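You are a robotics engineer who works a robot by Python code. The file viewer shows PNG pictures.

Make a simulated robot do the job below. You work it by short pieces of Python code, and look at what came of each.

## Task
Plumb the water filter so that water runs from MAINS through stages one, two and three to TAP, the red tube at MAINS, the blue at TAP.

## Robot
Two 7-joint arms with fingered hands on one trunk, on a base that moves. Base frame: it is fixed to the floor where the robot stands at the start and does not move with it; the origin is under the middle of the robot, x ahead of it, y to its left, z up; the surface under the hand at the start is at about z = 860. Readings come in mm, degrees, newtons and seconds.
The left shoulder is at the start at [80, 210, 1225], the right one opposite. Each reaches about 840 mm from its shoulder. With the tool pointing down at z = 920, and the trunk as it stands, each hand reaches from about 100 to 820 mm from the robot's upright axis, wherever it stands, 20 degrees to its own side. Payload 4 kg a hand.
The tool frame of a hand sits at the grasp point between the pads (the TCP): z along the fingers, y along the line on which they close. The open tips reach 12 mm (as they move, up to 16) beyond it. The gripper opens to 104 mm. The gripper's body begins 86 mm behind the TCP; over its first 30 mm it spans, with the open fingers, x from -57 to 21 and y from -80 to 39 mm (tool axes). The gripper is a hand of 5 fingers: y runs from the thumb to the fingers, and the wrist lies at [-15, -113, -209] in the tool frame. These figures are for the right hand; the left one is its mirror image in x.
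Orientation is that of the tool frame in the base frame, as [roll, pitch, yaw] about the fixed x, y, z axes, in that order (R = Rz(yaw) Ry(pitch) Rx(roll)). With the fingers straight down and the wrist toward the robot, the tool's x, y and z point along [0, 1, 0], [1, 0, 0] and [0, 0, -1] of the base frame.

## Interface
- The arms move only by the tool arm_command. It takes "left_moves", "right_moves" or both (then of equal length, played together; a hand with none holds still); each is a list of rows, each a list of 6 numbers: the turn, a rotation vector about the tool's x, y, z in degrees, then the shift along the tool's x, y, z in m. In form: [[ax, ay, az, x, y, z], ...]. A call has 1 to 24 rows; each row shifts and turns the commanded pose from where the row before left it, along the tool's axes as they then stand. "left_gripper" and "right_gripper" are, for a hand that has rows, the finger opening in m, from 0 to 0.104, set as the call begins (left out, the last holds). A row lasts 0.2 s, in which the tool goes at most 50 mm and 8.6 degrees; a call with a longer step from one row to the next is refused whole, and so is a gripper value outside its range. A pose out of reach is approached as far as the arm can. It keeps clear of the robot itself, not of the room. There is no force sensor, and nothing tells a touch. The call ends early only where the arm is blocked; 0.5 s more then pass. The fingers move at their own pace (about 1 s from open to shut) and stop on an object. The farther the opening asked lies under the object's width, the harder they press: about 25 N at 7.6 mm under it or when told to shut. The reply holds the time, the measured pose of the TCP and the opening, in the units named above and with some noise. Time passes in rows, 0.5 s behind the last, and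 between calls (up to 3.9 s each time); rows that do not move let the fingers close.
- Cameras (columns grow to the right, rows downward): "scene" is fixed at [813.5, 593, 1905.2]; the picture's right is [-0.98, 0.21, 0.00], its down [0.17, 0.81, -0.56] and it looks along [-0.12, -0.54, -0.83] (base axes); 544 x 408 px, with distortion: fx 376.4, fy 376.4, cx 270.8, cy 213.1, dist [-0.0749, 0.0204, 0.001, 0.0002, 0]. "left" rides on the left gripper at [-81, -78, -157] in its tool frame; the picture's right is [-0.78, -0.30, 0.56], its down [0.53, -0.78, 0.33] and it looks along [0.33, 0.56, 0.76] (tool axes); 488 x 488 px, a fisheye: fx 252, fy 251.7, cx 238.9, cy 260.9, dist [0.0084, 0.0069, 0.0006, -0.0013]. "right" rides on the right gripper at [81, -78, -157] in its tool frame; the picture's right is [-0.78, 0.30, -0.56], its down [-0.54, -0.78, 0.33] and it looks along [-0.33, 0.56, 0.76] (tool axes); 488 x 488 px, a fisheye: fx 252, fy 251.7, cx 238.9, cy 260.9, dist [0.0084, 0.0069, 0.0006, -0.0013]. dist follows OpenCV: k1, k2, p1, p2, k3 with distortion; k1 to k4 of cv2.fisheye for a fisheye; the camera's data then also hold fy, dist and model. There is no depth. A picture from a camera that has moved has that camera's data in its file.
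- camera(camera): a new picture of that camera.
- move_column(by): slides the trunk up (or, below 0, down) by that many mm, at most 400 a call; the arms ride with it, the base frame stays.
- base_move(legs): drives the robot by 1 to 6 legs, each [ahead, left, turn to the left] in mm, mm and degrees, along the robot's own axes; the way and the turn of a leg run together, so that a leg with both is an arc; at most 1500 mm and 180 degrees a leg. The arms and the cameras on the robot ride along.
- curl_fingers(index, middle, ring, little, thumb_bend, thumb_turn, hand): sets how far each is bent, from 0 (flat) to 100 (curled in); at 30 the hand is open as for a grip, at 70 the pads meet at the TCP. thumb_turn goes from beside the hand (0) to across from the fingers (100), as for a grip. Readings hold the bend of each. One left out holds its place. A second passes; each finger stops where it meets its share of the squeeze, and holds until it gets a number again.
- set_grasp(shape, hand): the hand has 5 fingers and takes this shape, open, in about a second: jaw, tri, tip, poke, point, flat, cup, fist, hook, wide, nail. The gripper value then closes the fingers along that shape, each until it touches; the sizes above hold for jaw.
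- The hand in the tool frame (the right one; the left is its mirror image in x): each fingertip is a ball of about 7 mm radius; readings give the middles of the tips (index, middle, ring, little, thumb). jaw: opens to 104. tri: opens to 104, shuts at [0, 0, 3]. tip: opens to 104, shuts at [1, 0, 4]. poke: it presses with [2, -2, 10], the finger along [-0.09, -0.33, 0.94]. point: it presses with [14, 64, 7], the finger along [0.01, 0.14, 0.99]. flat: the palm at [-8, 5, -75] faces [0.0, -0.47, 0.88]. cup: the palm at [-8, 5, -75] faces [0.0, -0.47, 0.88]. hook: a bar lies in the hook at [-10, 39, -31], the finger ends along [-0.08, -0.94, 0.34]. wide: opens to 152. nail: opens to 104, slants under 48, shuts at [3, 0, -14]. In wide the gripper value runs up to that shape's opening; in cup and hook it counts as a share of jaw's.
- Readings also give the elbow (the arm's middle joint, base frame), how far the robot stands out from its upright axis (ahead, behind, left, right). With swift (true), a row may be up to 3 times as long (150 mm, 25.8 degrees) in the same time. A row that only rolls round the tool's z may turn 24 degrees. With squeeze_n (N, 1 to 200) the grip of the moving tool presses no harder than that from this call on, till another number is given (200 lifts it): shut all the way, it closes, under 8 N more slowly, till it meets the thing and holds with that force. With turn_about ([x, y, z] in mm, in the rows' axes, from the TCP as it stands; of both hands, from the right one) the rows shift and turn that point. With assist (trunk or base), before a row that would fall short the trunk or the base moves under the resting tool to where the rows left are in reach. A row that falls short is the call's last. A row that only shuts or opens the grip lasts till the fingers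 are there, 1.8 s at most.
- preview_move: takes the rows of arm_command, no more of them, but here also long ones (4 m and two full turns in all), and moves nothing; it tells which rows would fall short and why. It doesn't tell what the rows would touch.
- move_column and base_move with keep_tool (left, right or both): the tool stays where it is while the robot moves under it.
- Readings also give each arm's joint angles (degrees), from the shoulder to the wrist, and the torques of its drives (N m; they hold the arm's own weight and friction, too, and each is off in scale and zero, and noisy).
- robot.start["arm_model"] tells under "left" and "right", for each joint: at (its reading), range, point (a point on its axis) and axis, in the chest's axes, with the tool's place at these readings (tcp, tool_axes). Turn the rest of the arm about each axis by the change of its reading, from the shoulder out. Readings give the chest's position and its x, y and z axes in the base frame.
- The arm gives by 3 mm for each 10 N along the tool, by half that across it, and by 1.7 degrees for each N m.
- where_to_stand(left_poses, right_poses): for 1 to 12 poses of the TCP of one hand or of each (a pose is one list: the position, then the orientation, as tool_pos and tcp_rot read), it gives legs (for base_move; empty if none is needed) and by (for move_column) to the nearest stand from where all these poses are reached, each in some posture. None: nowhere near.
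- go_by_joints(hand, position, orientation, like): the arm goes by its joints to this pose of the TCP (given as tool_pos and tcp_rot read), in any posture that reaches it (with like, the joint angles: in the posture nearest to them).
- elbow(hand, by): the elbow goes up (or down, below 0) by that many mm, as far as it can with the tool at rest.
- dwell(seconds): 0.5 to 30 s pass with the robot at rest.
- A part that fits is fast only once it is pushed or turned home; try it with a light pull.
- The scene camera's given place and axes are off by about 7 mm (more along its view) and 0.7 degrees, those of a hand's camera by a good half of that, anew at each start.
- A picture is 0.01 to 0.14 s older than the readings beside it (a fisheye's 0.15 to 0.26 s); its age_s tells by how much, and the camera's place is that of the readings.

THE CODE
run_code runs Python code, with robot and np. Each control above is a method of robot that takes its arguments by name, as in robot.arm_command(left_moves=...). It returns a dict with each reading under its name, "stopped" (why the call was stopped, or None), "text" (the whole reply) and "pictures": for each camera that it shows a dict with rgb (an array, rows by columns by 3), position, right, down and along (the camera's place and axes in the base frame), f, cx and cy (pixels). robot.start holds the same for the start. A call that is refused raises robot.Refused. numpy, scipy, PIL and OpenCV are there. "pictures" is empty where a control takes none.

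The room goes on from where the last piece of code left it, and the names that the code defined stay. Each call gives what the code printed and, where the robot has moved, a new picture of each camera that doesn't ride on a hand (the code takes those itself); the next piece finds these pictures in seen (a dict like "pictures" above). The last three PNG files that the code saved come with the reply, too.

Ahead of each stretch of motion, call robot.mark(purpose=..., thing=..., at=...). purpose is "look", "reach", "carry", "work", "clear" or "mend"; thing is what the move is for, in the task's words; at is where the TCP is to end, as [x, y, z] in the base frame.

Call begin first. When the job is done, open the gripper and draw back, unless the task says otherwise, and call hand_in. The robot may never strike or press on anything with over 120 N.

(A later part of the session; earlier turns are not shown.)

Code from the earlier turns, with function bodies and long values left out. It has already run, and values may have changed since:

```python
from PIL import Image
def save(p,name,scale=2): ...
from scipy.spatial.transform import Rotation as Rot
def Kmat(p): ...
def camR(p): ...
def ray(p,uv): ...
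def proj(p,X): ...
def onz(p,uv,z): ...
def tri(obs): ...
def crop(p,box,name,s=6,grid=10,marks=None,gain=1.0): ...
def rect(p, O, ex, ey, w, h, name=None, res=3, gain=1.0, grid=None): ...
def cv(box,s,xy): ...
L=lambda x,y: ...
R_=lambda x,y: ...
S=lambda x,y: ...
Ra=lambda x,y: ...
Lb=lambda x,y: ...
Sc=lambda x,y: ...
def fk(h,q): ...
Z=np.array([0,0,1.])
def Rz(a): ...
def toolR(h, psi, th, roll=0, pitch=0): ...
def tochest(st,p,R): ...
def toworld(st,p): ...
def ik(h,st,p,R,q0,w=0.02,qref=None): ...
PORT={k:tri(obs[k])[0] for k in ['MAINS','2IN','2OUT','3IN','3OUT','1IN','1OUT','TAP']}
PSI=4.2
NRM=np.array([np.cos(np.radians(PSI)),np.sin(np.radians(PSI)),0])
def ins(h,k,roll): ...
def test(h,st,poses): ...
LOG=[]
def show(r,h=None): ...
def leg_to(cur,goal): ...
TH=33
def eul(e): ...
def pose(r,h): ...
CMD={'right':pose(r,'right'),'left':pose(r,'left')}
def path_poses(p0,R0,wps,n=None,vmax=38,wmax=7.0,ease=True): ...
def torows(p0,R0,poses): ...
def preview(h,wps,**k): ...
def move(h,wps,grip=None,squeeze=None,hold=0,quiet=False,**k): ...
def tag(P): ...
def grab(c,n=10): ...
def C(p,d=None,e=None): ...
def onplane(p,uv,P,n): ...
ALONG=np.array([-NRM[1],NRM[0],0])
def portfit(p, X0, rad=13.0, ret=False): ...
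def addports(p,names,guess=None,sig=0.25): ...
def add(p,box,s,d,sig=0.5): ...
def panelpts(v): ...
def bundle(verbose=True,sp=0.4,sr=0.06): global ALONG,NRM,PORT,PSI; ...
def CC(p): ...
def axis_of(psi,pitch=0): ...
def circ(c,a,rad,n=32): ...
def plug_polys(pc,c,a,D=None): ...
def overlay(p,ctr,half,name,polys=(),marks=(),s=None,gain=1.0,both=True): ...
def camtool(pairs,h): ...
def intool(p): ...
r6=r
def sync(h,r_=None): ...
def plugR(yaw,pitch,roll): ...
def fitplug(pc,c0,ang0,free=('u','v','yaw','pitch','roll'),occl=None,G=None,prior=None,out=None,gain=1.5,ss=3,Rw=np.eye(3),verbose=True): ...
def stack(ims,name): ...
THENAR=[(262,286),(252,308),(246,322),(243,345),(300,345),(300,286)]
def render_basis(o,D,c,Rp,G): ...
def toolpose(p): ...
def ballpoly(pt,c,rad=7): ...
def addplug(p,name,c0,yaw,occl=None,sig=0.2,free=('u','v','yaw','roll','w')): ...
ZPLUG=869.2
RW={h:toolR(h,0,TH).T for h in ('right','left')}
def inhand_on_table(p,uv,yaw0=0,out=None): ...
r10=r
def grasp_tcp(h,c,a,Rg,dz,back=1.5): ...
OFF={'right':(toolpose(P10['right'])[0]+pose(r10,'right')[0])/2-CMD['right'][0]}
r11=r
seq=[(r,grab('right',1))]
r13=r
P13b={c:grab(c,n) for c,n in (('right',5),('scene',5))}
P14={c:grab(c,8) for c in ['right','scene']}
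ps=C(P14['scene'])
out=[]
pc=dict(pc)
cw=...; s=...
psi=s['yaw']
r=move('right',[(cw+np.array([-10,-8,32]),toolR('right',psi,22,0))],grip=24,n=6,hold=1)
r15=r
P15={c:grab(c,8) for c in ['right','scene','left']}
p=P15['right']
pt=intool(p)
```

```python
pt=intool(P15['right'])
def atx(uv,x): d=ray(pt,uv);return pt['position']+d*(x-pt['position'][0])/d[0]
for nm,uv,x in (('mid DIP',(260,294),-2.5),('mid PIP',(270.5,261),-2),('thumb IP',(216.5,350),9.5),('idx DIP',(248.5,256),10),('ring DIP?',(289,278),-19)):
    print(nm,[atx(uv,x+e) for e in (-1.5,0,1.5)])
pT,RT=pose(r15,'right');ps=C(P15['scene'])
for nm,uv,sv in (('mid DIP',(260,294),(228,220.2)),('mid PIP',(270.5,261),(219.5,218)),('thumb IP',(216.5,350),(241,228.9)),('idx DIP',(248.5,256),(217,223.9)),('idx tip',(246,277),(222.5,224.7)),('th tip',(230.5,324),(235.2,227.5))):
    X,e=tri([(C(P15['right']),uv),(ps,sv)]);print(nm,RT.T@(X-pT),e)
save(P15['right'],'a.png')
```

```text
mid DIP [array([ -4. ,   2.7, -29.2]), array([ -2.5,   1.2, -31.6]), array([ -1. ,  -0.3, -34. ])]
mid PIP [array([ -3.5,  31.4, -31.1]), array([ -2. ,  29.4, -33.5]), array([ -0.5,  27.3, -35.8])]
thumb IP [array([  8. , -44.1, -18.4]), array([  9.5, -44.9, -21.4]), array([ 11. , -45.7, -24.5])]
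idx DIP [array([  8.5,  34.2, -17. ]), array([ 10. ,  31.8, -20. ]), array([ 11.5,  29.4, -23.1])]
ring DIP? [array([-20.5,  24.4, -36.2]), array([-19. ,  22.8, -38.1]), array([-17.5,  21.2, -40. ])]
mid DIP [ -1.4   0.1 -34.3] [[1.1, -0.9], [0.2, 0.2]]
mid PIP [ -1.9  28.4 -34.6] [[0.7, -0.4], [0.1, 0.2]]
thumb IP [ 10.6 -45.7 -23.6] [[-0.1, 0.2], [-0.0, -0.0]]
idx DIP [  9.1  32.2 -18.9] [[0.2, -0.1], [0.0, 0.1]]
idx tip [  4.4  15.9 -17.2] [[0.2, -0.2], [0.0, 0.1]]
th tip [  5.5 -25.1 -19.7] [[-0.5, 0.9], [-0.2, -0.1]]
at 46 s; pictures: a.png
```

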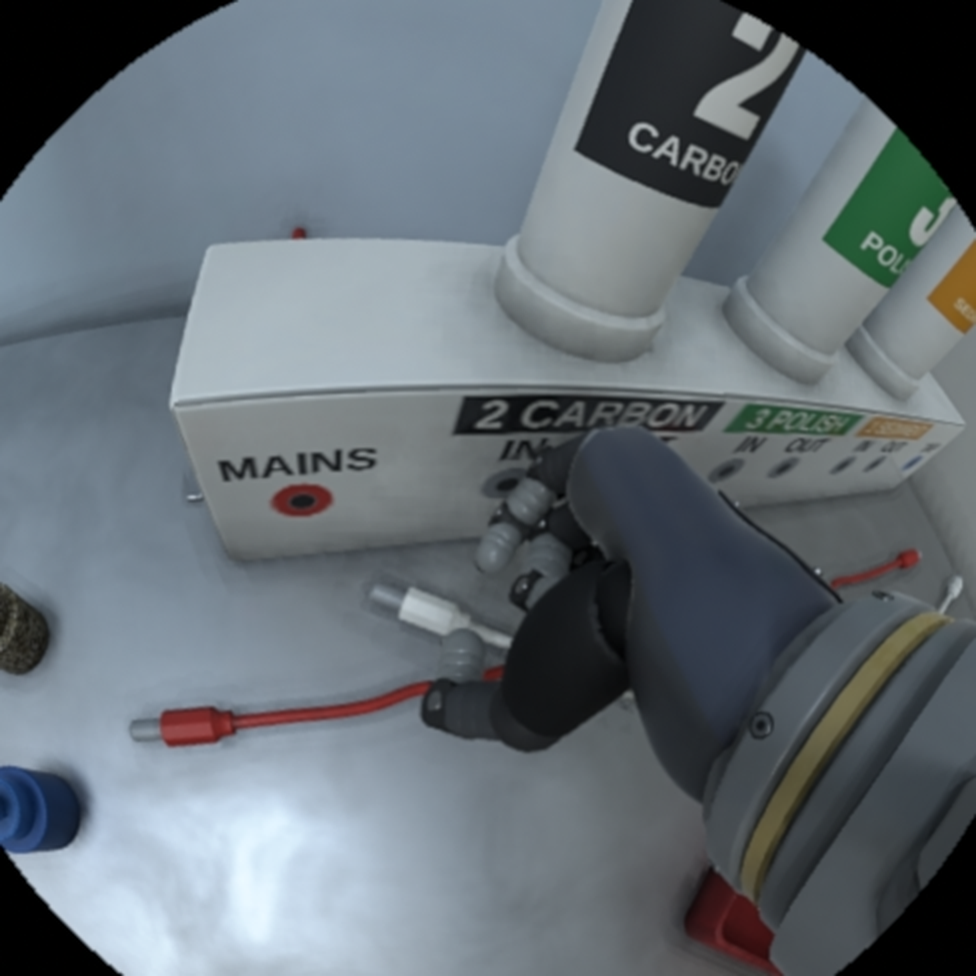

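```python
OFF['right']=np.array([0.9,-0.8,0.2])
a=axis_of(psi);Rg=toolR('right',psi,TH,2.5)
TIPMID=np.array([1.0,-1.0,3.6])
pg=grasp_tcp('right',cw,a,Rg,3,back=1.0)
robot.mark(purpose='mend',thing='white tube end that slipped',at=pg.tolist())
r=move('right',[(np.array([795,-27,900.]),Rg)],vmax=12)
r=robot.set_grasp(shape='tip',hand='right');LOG.append(r)
p0,R0=CMD['right']
poses=[(p0+[1,0,-2],R0),(p0+[2,0,-4],R0),(p0+[5,0,-6],R0),(p0+[10,0,-7],R0)]
poses+=path_poses(*poses[-1],[(pg+[-2,-2,16],Rg),(pg-OFF['right'],Rg)],vmax=9,ease=False)
def play(h,poses,grip=None,squeeze=None,swift=False,quiet=False):
    a={h+'_moves':torows(*CMD[h],poses)}
    if grip is not None: a[h+'_gripper']=grip/1000
    if squeeze is not None: a['squeeze_n']=squeeze
    if swift: a['swift']=True
    r=robot.arm_command(**a);LOG.append(r)
    if r['stopped']: print('STOPPED',r['stopped'],r['text']);CMD[h]=pose(r,h)
    else: CMD[h]=poses[-1]
    p,R=pose(r,h)
    if not quiet:
        print('t',r['t'],'pos',p,'err',p-CMD[h][0],'roterr',np.degrees(Rot.from_matrix(R@CMD[h][1].T).as_rotvec()).round(2).tolist(),'open',r[h+'_opening'])
        print(' tips',r[h+'_fingertips'][0],r[h+'_fingertips'][4],'q',r[h+'_joint angles'],'tq',r[h+'_joint torques'])
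    return r
r=play('right',poses+[poses[-1]],grip=27,squeeze=13);r16=r
P16={'right':grab('right',6)};p=P16['right']
addports(p,['MAINS','2IN','3IN','3OUT','1IN','1OUT']);bundle(1,sp=0.7,sr=0.12)
pc=CC(p);pT,RT=toolpose(p);print(pT);out=[]
c,Rp,s=fitplug(pc,cw,(psi,0,24),('u','v','yaw','pitch','roll'),occl=[THENAR,[(208,320),(222,315),(246,320),(246,350),(205,350)]],out=out,gain=1.1)
pt=intool(p)
overlay(pc,(228,302),40,'a.png',plug_polys(pc,c,Rp[:,0])+[ballpoly(pt,np.array(r['right_fingertips'][i])) for i in (0,4)],gain=1.2)
print(grasp_tcp('right',c,Rp[:,0],Rg,0,back=1.0)-pT)
```

```text
t 47.1 pos [796.7 -29.8 900.3] err [ 1.7 -2.8  0.3] roterr [0.21, 0.1, 0.21] open 24.5
 tips [2.4, 19.2, -14.0] [2.5, -20.7, -15.4] q [46.7, 34.8, -48.6, 83.5, 23.1, -60.3, 54.0] elbow [368.0, -172.1, 972.8] chest [139.5, 132.2, 1225.2]
t 50.1 pos [825.5 -22.6 874.4] err [ 0.9 -0.8 -0.2] roterr [0.13, -0.05, 0.3] open 27.1
 tips [0.2, 20.1, 4.3] [0.2, -20.9, 2.7] q [41.7, 37.8, -47.4, 73.4, 23.8, -53.8, 54.0] tq [-0.25, 10.62, 2.39, 6.01, -0.24, 0.85, -0.12]
MAINS [147.8, 250.43] [0.48, 0.28]
2IN [262.05, 228.86] [0.81, 0.61]
3IN [391.41, 208.63] [0.64, 0.49]
3OUT [424.48, 204.35] [0.56, 0.51]
1IN [457.88, 200.38] [0.36, 0.51]
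1OUT [475.36, 198.38] [0.37, 0.41]
cost 86.51691848490577 n 244
scene [2.22, -0.7, -1.74, -0.14, -0.07, -0.34] [3.84, 3.68, 4.57, 0.18, 0.19, 0.22]
left [2.36, -1.37, 0.88, 0.14, 0.18, 0.21] [1.57, 1.62, 2.01, 0.17, 0.17, 0.14]
right [3.16, 1.1, -4.82, -0.21, 0.24, -0.05] [0.42, 0.78, 1.28, 0.09, 0.07, 0.1]
panel [860.21, 33.29, 910.21, 4.36, 87.02, 55.95, 78.93] [0.59, 0.47, 1.52, 0.12, 0.23, 0.16, 0.22]
right [ 753.9   -8.2 1054. ] [0.35, 0.35, -0.04, -0.01, -0.03, 0.04] rms 0.07 worst 2IN 0.15
[825.2 -23.8 874.9]
 fit {'u': (0.01, 0.03), 'v': (0.42, 0.04), 'yaw': (62.72, 0.16), 'pitch': (0.25, 0.26), 'roll': (26.69, 0.35)} rms 2.86 it 9 c [826.6 -18.9 869.5]
[ 0.6  1.  -3. ]
at 50 s; pictures: scene, a.png
```

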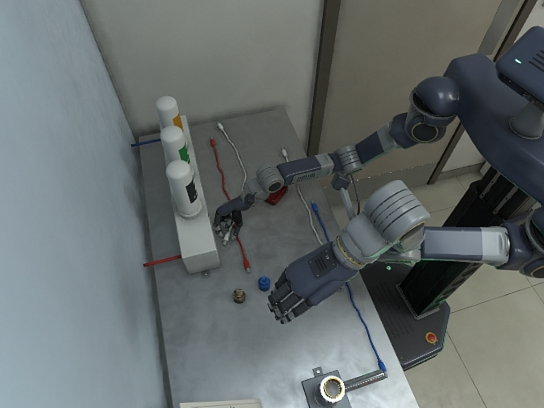

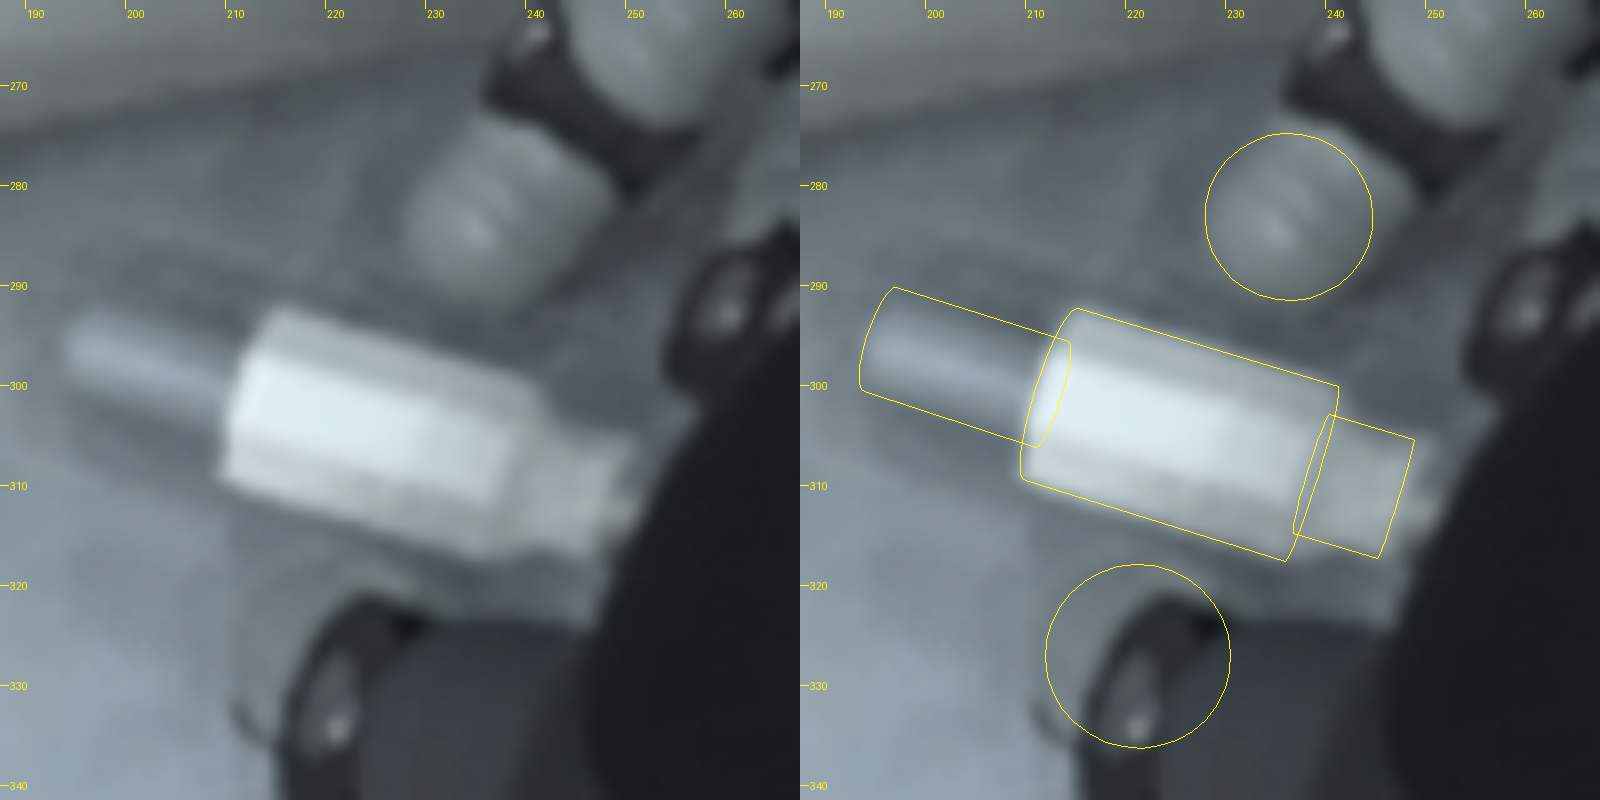

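```python
p0,R0=CMD['right']
r=move('right',[(p0+np.array([0.5,0.8,-5.0]),R0)],n=1)
r=move('right',[],grip=0,hold=3);r17=r
print(r['right_joint torques'],r['right_bend'])
P17={'right':grab('right',2)}
if r['right_opening']>12.8:
    p0,R0=CMD['right'];zc=p0[2]
    Rs=toolR('right',PSI-4,TH,2.5)
    cs=PORT['2IN']-34*NRM;cs[2]=ZPLUG
    ps_=cs-Rs@np.array([2.8,-1.0,4.3])-OFF['right'];ps_[2]=zc+0.5
    robot.mark(purpose='carry',thing='white tube end to stage 2 IN',at=[854,-54,912])
    poses=path_poses(p0,R0,[(p0+[0.5,-4,7],toolR('right',psi-8,TH,2.5)),(ps_+[0,2,7],toolR('right',PSI+2,TH,2.5)),(ps_,Rs)],n=9,ease=False,vmax=8,wmax=8)
    print(len(poses))
    r=play('right',poses+[poses[-1]]);r18=r
    P18={'right':grab('right',4)};p=P18['right']
else: p=P17['right']
pt=intool(p)
overlay(p,(222,302),40,'a.png',plug_polys(pt,np.array([2.8,-1.0,4.3]),RW['right'][:,0])+[ballpoly(pt,np.array(r['right_fingertips'][i])) for i in (0,4)],gain=1.6)
save(p,'b.png')
```

```text
t 50.6 pos [826.4 -23.  873.1] err [ 1.3 -2.   3.5] roterr [0.18, -0.37, 0.04] open 27.6
 tips [0.2, 20.1, 4.3] [0.3, -22.1, 2.5] q [41.5, 37.6, -47.3, 72.9, 23.5, -53.0, 54.1] elbow [388.7, -164.1, 981.2] chest [137.5, 129.3, 1225.2]
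t 52.5 pos [827.2 -21.8 872.2] err [ 2.1 -0.8  2.6] roterr [0.17, -0.17, 0.25] open 12.4
 tips [1.4, 11.5, 4.4] [-0.5, -13.3, 4.0] q [41.4, 37.6, -47.3, 72.8, 23.5, -53.0, 54.1] elbow [388.7, -164.1, 981.2] chest [137.8, 129.4, 1225.1]
[-0.73, 9.81, 1.02, 4.54, -0.06, 0.42, -0.26] [66.0, 98.0, 100.0, 100.0, 65.0, 100.0]
at 53 s; pictures: scene, a.png, b.png
```

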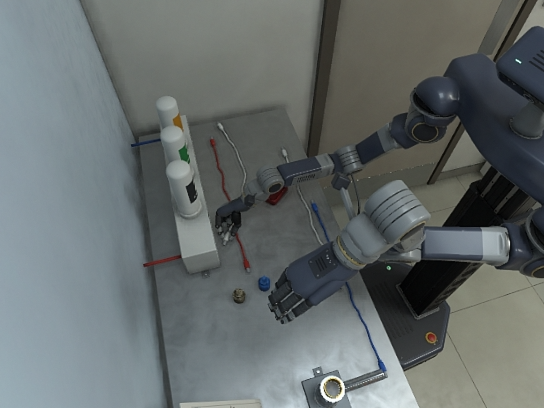

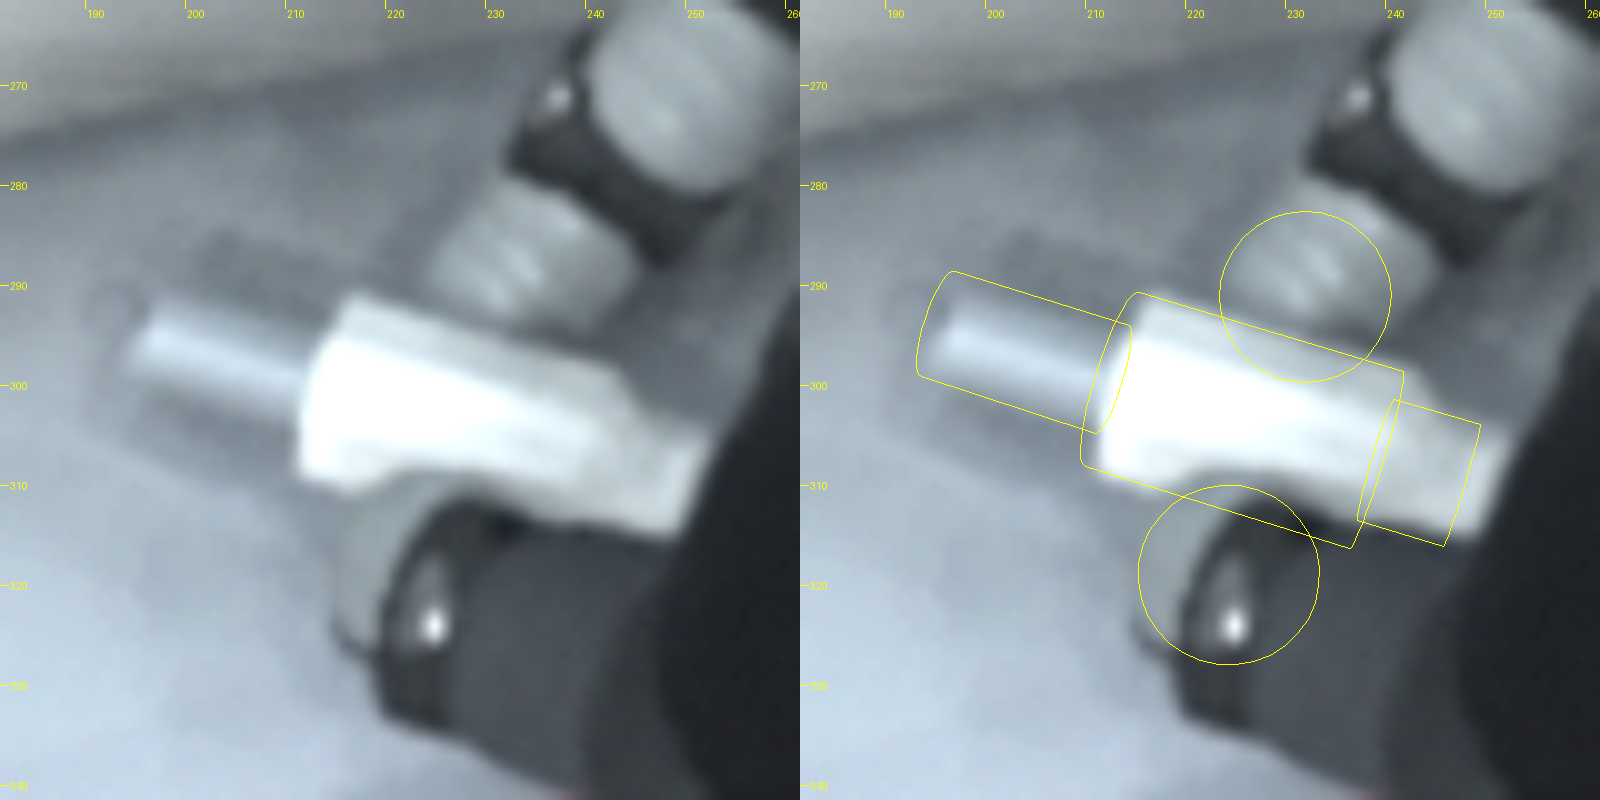

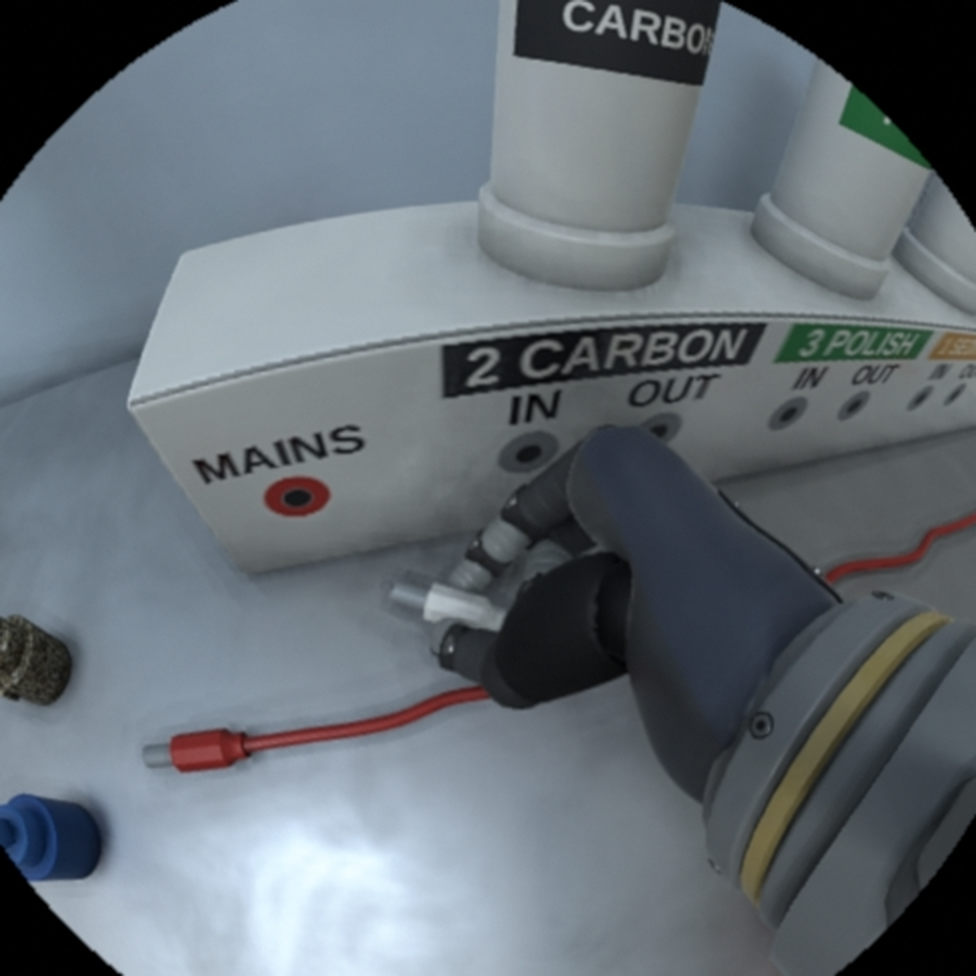

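```python
p0,R0=CMD['right'];zc=p0[2]
Rs=toolR('right',PSI-4,TH,2.5)
cs=PORT['2IN']-34*NRM;cs[2]=ZPLUG
ps_=cs-Rs@np.array([1.7,-1.0,3.6])-OFF['right'];ps_[2]=zc+0.5
robot.mark(purpose='carry',thing='white tube end to stage 2 IN',at=[854,-54,912])
poses=path_poses(p0,R0,[(p0+[0.5,-4,7],toolR('right',psi-8,TH,2.5)),(ps_+[0,2,7],toolR('right',PSI+2,TH,2.5)),(ps_,Rs)],n=9,ease=False,vmax=8,wmax=8)
print(len(poses))
r=play('right',poses+[poses[-1]]);r18=r
P18={'right':grab('right',4)};p=P18['right']
pt=intool(p)
overlay(p,(222,302),40,'a.png',plug_polys(pt,np.array([1.7,-1.0,3.6]),RW['right'][:,0])+[ballpoly(pt,np.array(r['right_fingertips'][i])) for i in (0,4)],gain=1.6)
save(p,'b.png')
```

```text
9
t 55.2 pos [829.7 -57.9 872.3] err [ 1.1 -1.5  2.2] roterr [0.18, -0.14, 0.48] open 10.8
 tips [1.1, 11.3, 3.9] [0.7, -12.2, 2.6] q [16.7, 43.0, -39.5, 61.4, -19.1, -86.6, 127.4] tq [-0.2, 10.88, 1.01, 4.5, -0.62, 0.1, -0.18]
at 55 s; pictures: scene, a.png, b.png
```

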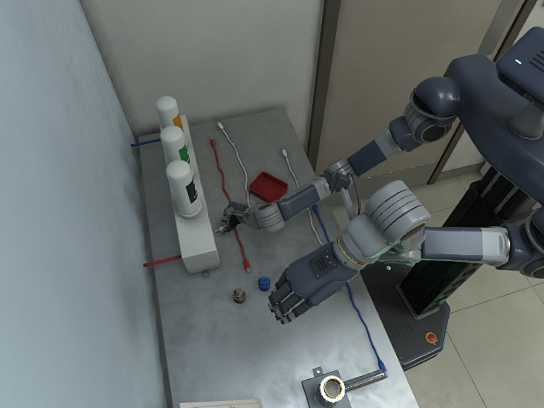

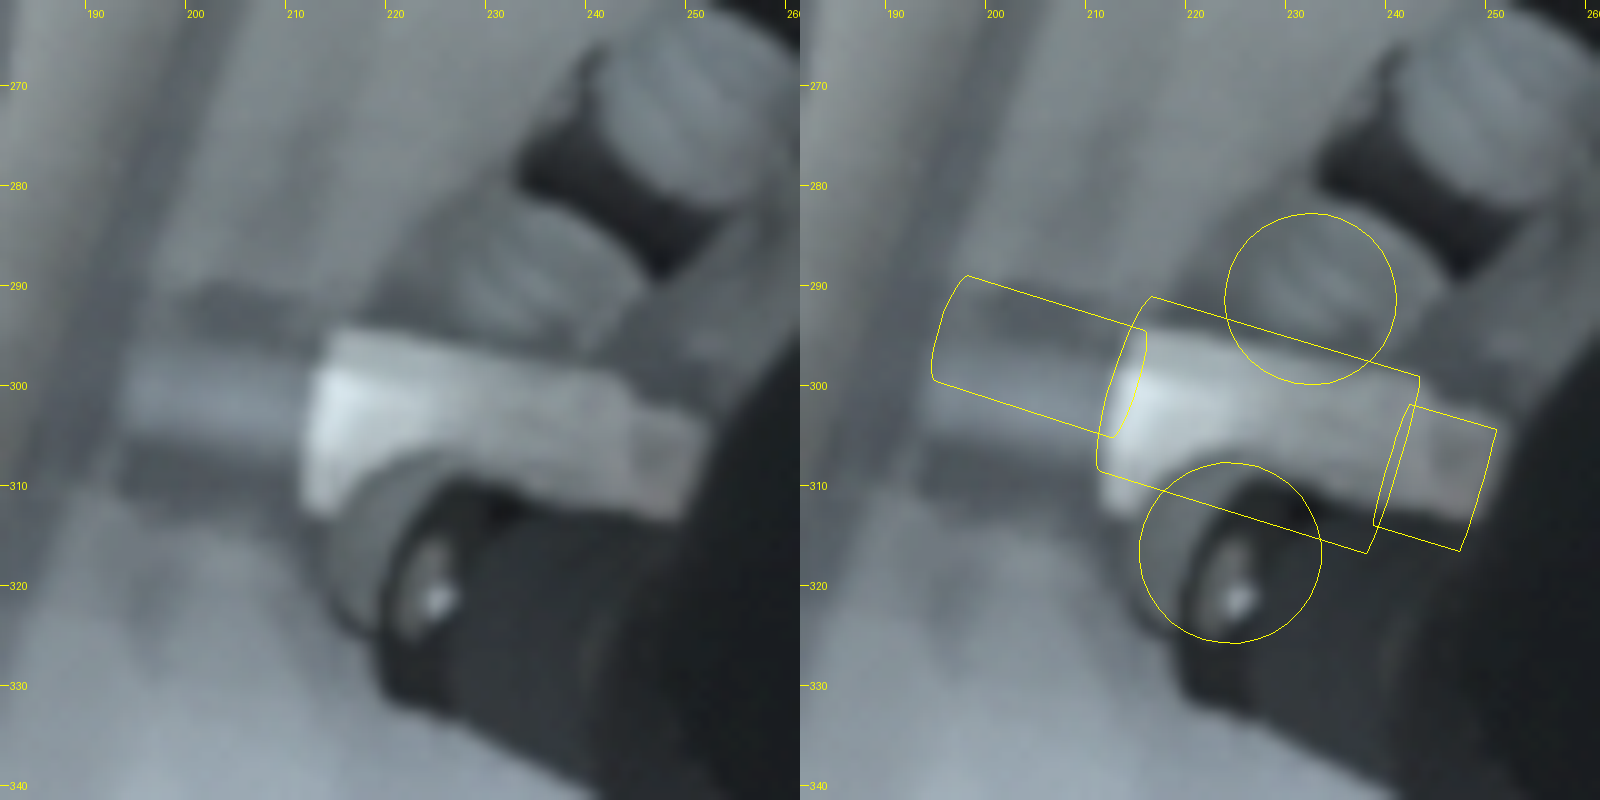

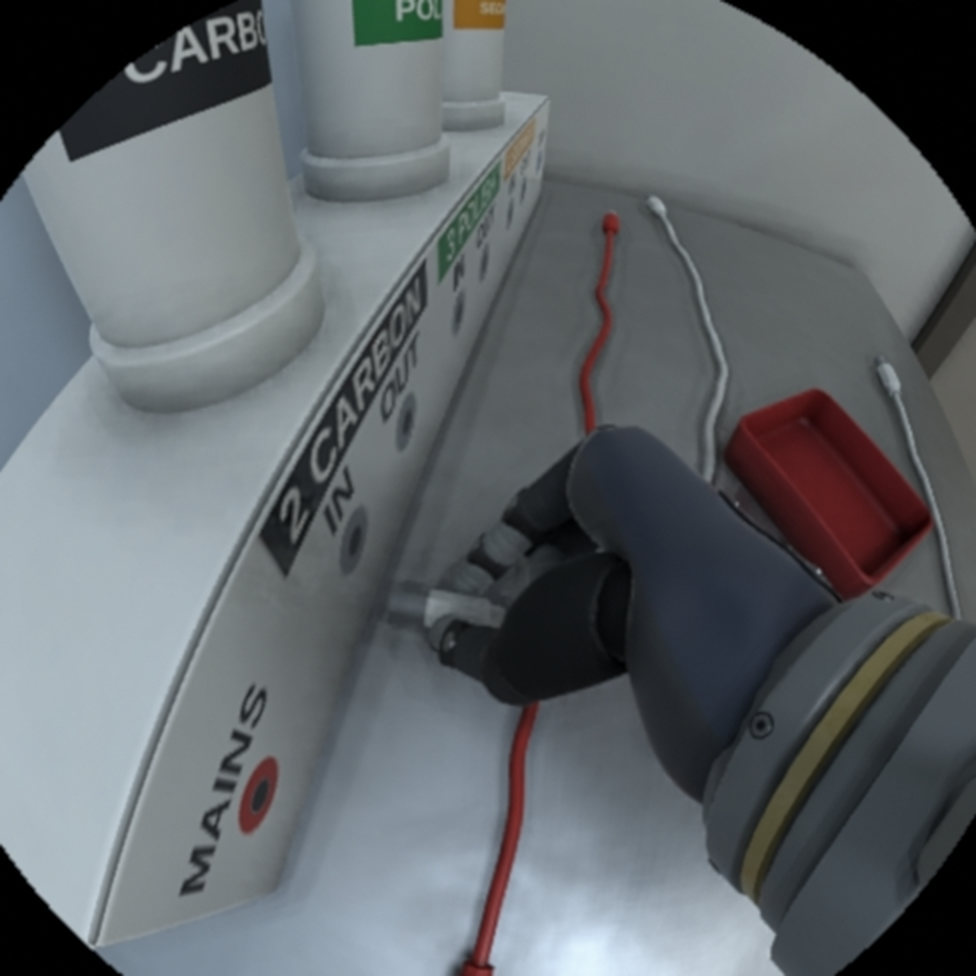

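```python
P19={'right':grab('right',6)};p=P19['right']
addports(p,['MAINS','2IN','2OUT','3IN','3OUT'],sig=0.35);bundle(1,sp=0.7,sr=0.12)
pT,RT=toolpose(p);pc=CC(p);print(pT);out=[]
occ=[[(260,286),(253,305),(248,322),(243,345),(300,345),(300,286)],[(200,320),(212,315),(219,305),(232,305),(238,310),(250,313),(250,350),(200,350)]]
c0=onz(pc,(227.5,305.3),ZPLUG)
c,Rp,s=fitplug(pc,c0,(9,0,24),('u','v','yaw','pitch','roll'),occl=occ,out=out,gain=1.6,prior={'pitch':2})
B=np.array([NRM,ALONG,Z])
print('tip-port',B@(c+26*Rp[:,0]-PORT['2IN']),'c_t',RT.T@(c-pT))
stack(out,'b.png')
overlay(p,(222,302),40,'a.png',plug_polys(pc,c,Rp[:,0]),gain=1.6)
```

```text
MAINS [129.73, 397.41] [-0.07, -2.16]
2IN [177.18, 270.3] [0.19, -1.77]
2OUT [203.13, 210.62] [0.17, -1.55]
3IN [228.98, 156.28] [-0.15, -0.76]
3OUT [241.7, 131.21] [-0.24, -0.46]
cost 90.08884282393963 n 254
scene [2.28, -0.76, -1.68, -0.13, -0.06, -0.34] [3.84, 3.68, 4.57, 0.18, 0.19, 0.22]
left [2.39, -1.38, 0.57, 0.15, 0.19, 0.21] [1.57, 1.61, 1.99, 0.17, 0.17, 0.14]
right [3.35, 1.16, -5.2, -0.19, 0.24, -0.06] [0.4, 0.77, 1.23, 0.09, 0.07, 0.1]
panel [860.0, 33.09, 910.63, 4.37, 86.99, 55.97, 78.9] [0.54, 0.45, 1.47, 0.12, 0.22, 0.15, 0.21]
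right [ 810.7   10.2 1051.9] [-0.32, 0.83, -0.09, 0.01, 0.02, -0.01] rms 0.12 worst 2OUT 0.22
[829.2 -58.6 872.5]
 fit {'u': (0.21, 0.08), 'v': (-0.22, 0.07), 'yaw': (9.59, 0.44), 'pitch': (2.38, 0.77), 'roll': (30.52, 1.09)} rms 2.61 it 9 c [832.3 -56.7 869.1]
tip-port [ -8.6   1.9 -40.4] c_t [ 0.7 -1.7  4.6]
at 55 s; pictures: b.png, a.png
```

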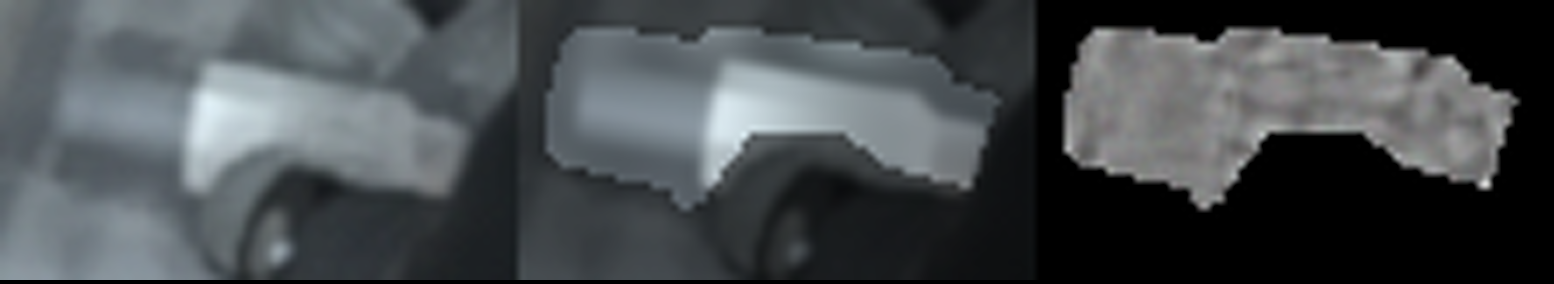

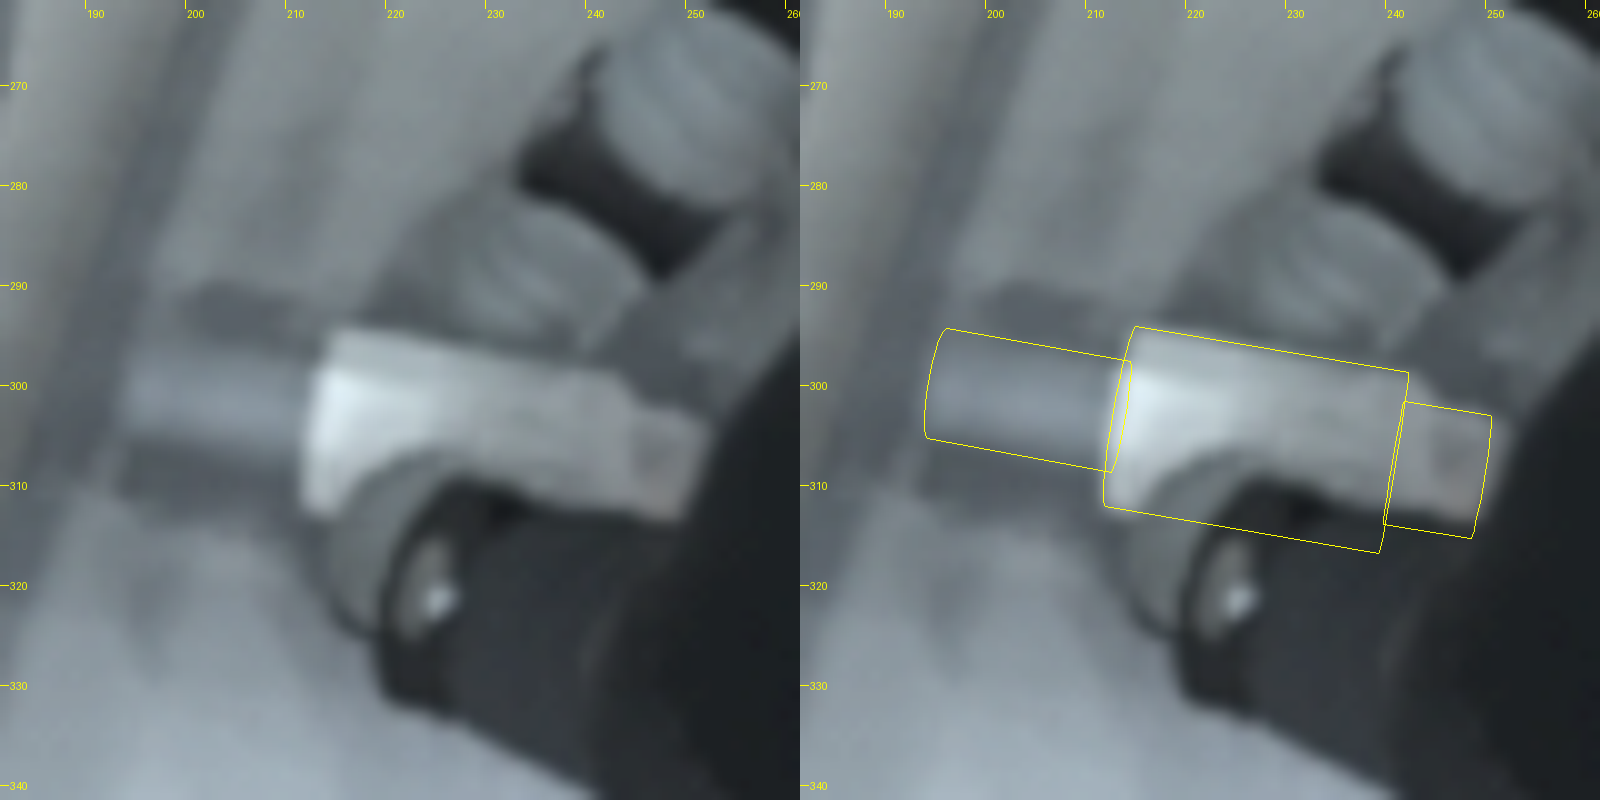

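```python
tip_t=RT.T@(c+26*axis_of(s['yaw'],1.0)-pT)
Rcmd=Rz(-4)@CMD['right'][1];Ract=Rz(-4)@RT
def at(n,l,u): return (PORT['2IN']+B.T@np.array([n,l,u])-Ract@tip_t-OFF['right'],Rcmd)
z0=-0.6
poses=[(at(-7,0.8,-18)[0],Rz(-2)@CMD['right'][1]),at(-4,0,z0-2),at(-1.5,0,z0-1.5),at(1.5,0,z0-1),at(3,0,z0+1.5),at(7,0,z0),at(12,0,z0),at(16,0,z0)]
robot.mark(purpose='work',thing='push white tube end into stage 2 IN',at=(poses[-1][0]+OFF['right']).tolist())
r=play('right',poses);r20=r
P20={'right':grab('right',3),'scene':grab('scene',3)};p=P20['right']
overlay(p,(215,300),42,'a.png',plug_polys(intool(p),RT.T@(c-pT),RT.T@Rp[:,0]),[proj(C(p),PORT['2IN'])],gain=1.9)
crop(P20['scene'],(190,175,270,255),'b.png',11,gain=1.5)
```

```text
t 57.3 pos [850.3 -57.5 915.3] err [-2.3 -1.6  2.5] roterr [0.28, 0.14, 0.24] open 10.9
 tips [1.4, 9.7, 2.8] [-1.7, -10.0, 1.4] q [12.5, 51.0, -35.9, 55.4, -17.8, -91.3, 127.6] tq [-0.33, 14.22, 1.02, 4.29, -0.88, 1.36, -0.03]
at 57 s; pictures: scene, a.png, b.png
```

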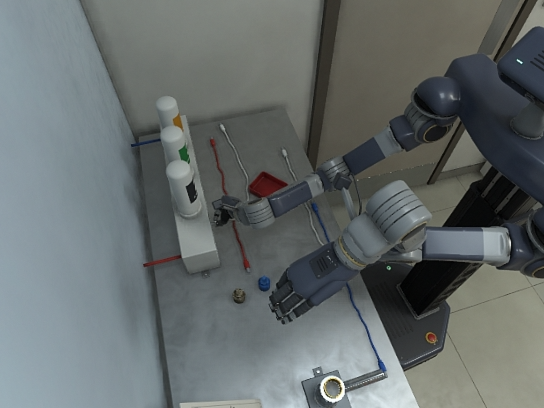

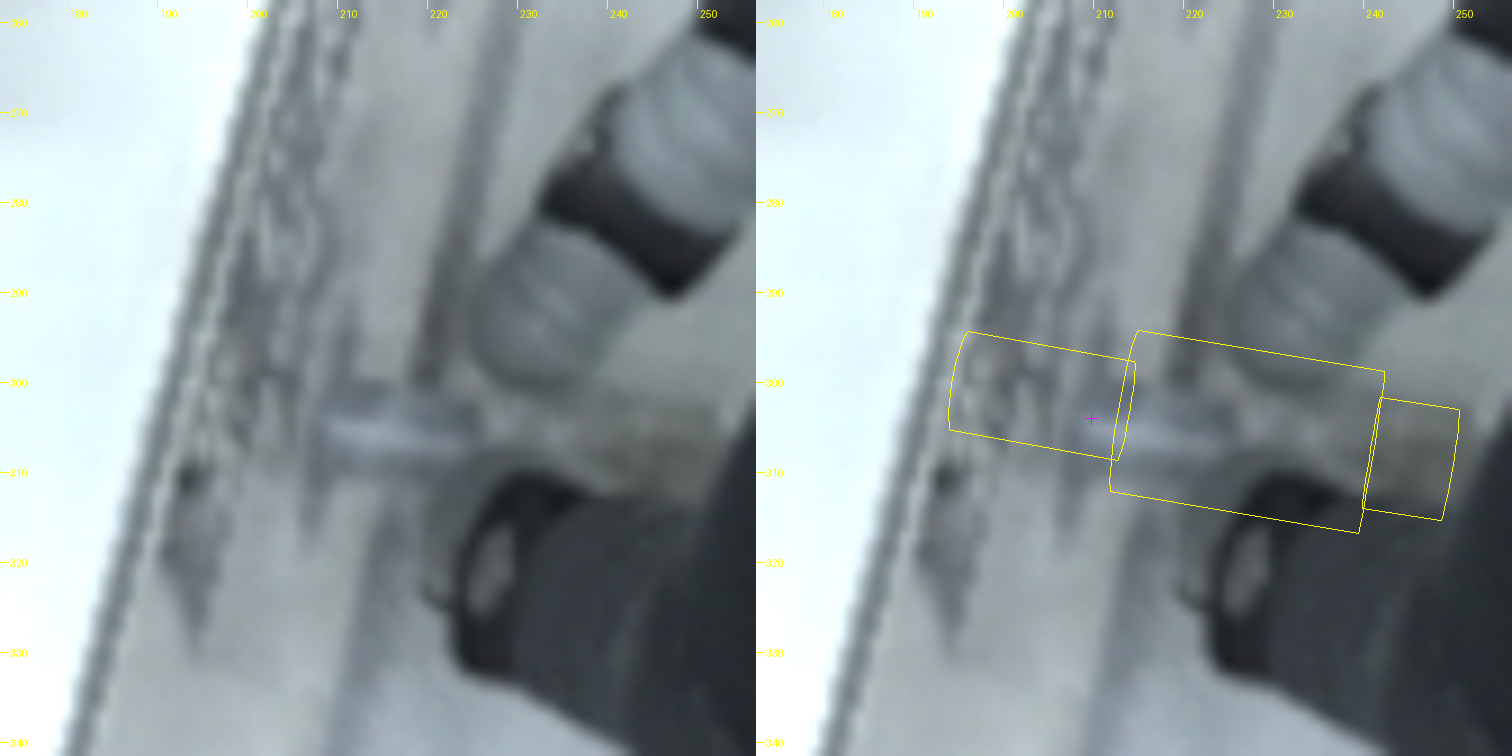

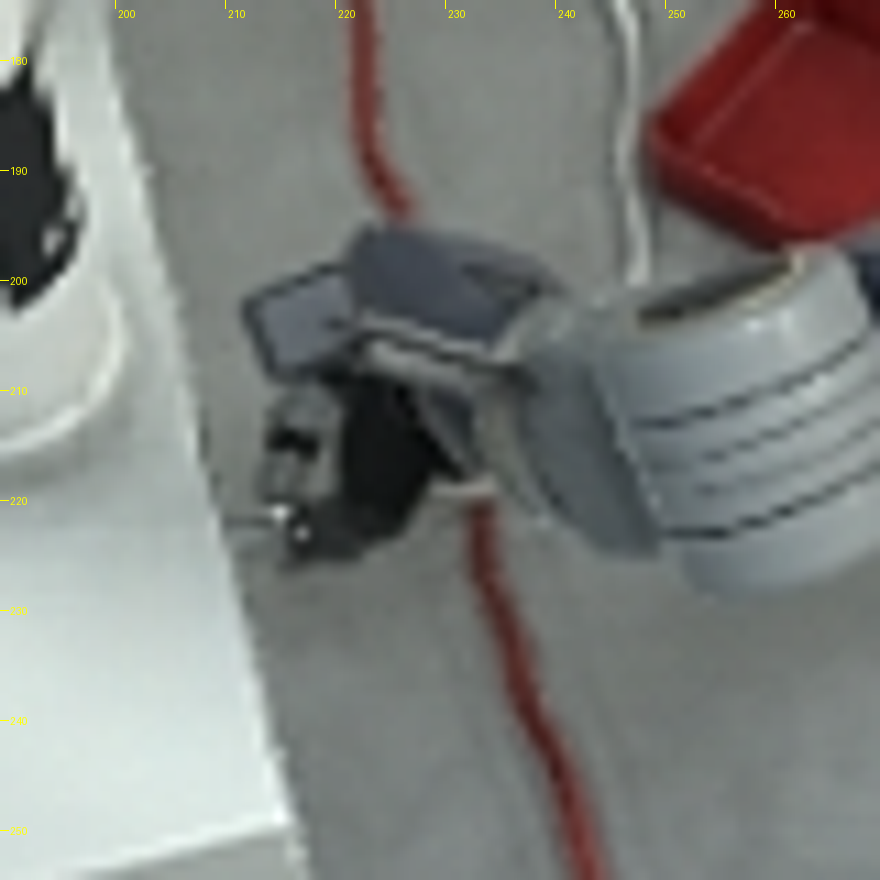

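```python
P21={'right':grab('right',8),'scene':grab('scene',8),'left':grab('left',8)};p=P21['right']
overlay(p,(222,304),42,'a.png',[],[proj(C(p),PORT['2IN'])],gain=2.2,both=False,s=12)
crop(P21['scene'],(190,175,270,255),'b.png',11,gain=1.5)
overlay(P20['right'],(222,304),30,'c.png',[proj(C(p),circ(PORT['2IN'],NRM,12)),proj(C(p),circ(PORT['2IN'],NRM,5))],gain=2.4,s=13)
```

```text
at 57 s; pictures: a.png, b.png, c.png
```

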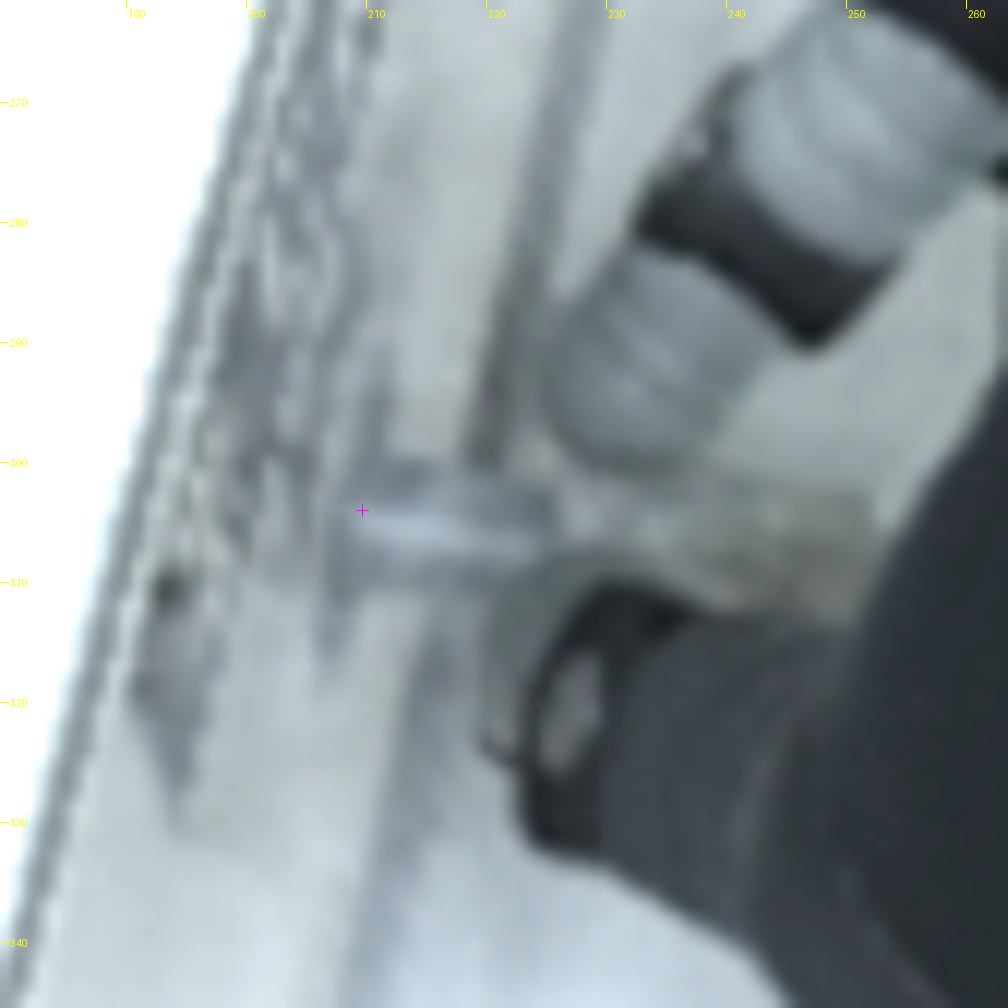

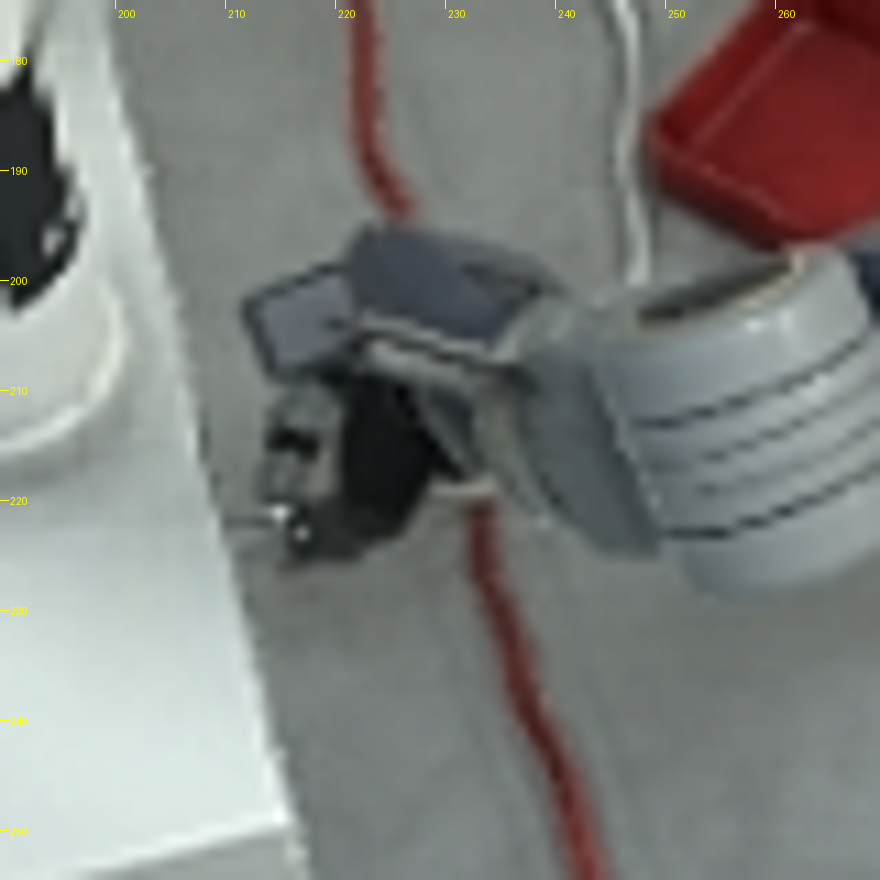

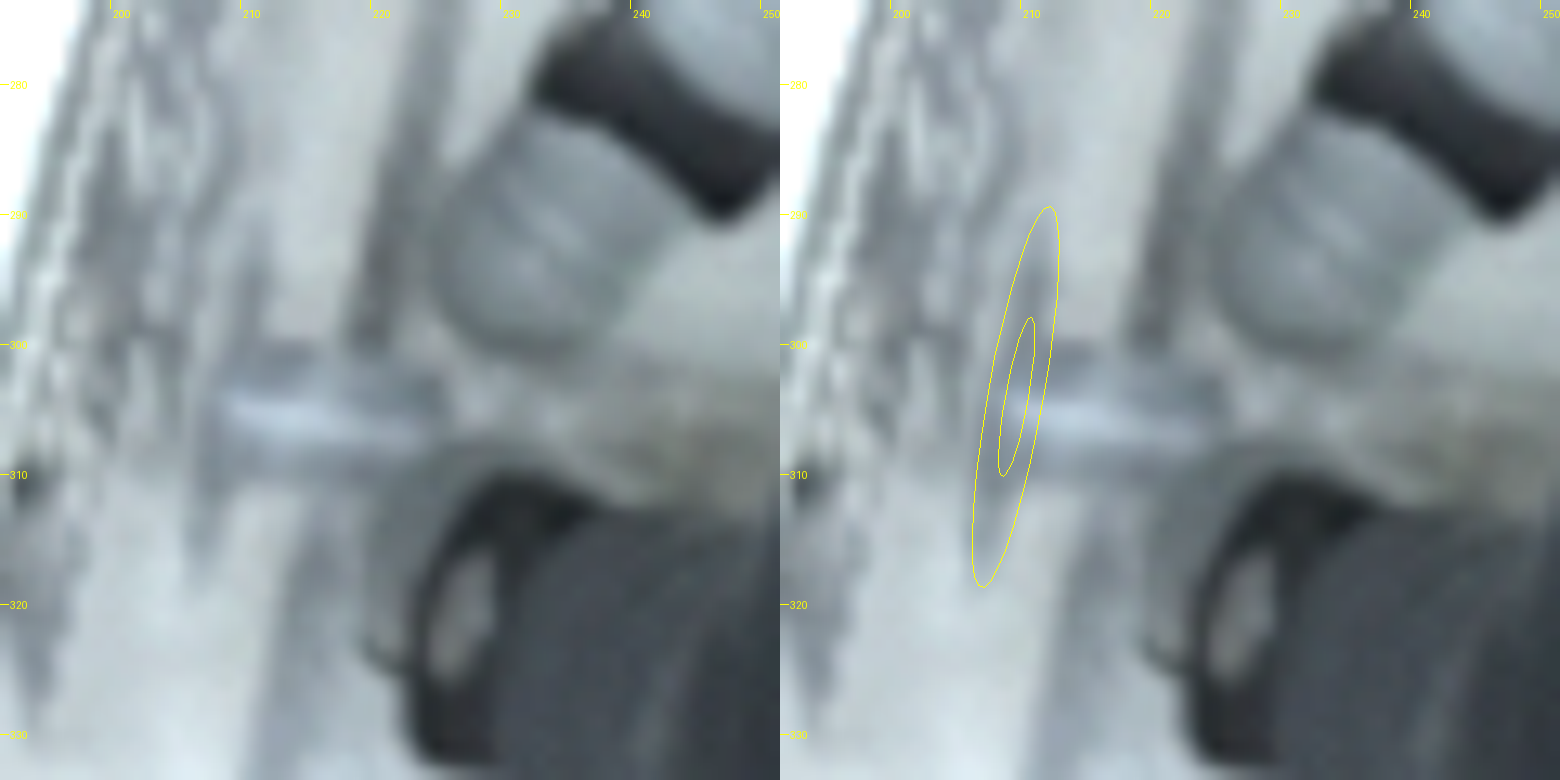

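```python
ps=C(P21['scene'])
polys=[]
for pit in (0,15,30):
    a_=axis_of(PSI+5,pit);c_=PORT['2IN']-24*a_
    polys.append(proj(ps,np.array([PORT['2IN'],PORT['2IN']-80*a_])))
overlay(ps,(222,221),18,'a.png',polys,[proj(ps,PORT['2IN'])],gain=1.7)
pl=C(P21['left'])
overlay(pl,proj(pl,PORT['2IN']),16,'b.png',[],[proj(pl,PORT['2IN'])],gain=1.7)
p=P21['right'];pc=C(p);out=[]
occ=[[(262,286),(255,305),(250,322),(243,345),(300,345),(300,286)],[(217,325),(220,312),(228,306),(236,308),(250,312),(250,350),(217,350)],[(222,280),(223,296),(230,302),(238,300),(246,288)],[(180,270),(213,270),(209,305),(206,330),(180,330)]]
for pit in (5,15,25):
    a_=axis_of(PSI+5,pit);fitplug(pc,PORT['2IN']-24*a_,(PSI+5,pit,26),('u','v','yaw','pitch'),occl=occ,out=out,gain=2)
stack(out,'c.png')
```

```text
fit {'u': (3.22, 0.18), 'v': (-0.7, 0.13), 'yaw': (17.54, 0.68), 'pitch': (29.62, 1.25)} rms 3.43 it 9 c [846.2 -56.5 908.3]
 fit {'u': (3.63, 0.23), 'v': (0.38, 0.15), 'yaw': (20.02, 0.89), 'pitch': (36.66, 1.21)} rms 3.50 it 9 c [847.4 -57.5 904.7]
 fit {'u': (3.38, 0.26), 'v': (1.13, 0.16), 'yaw': (20.3, 0.95), 'pitch': (41.82, 0.89)} rms 3.65 it 9 c [848.5 -58.2 901.1]
at 57 s; pictures: a.png, b.png, c.png
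```

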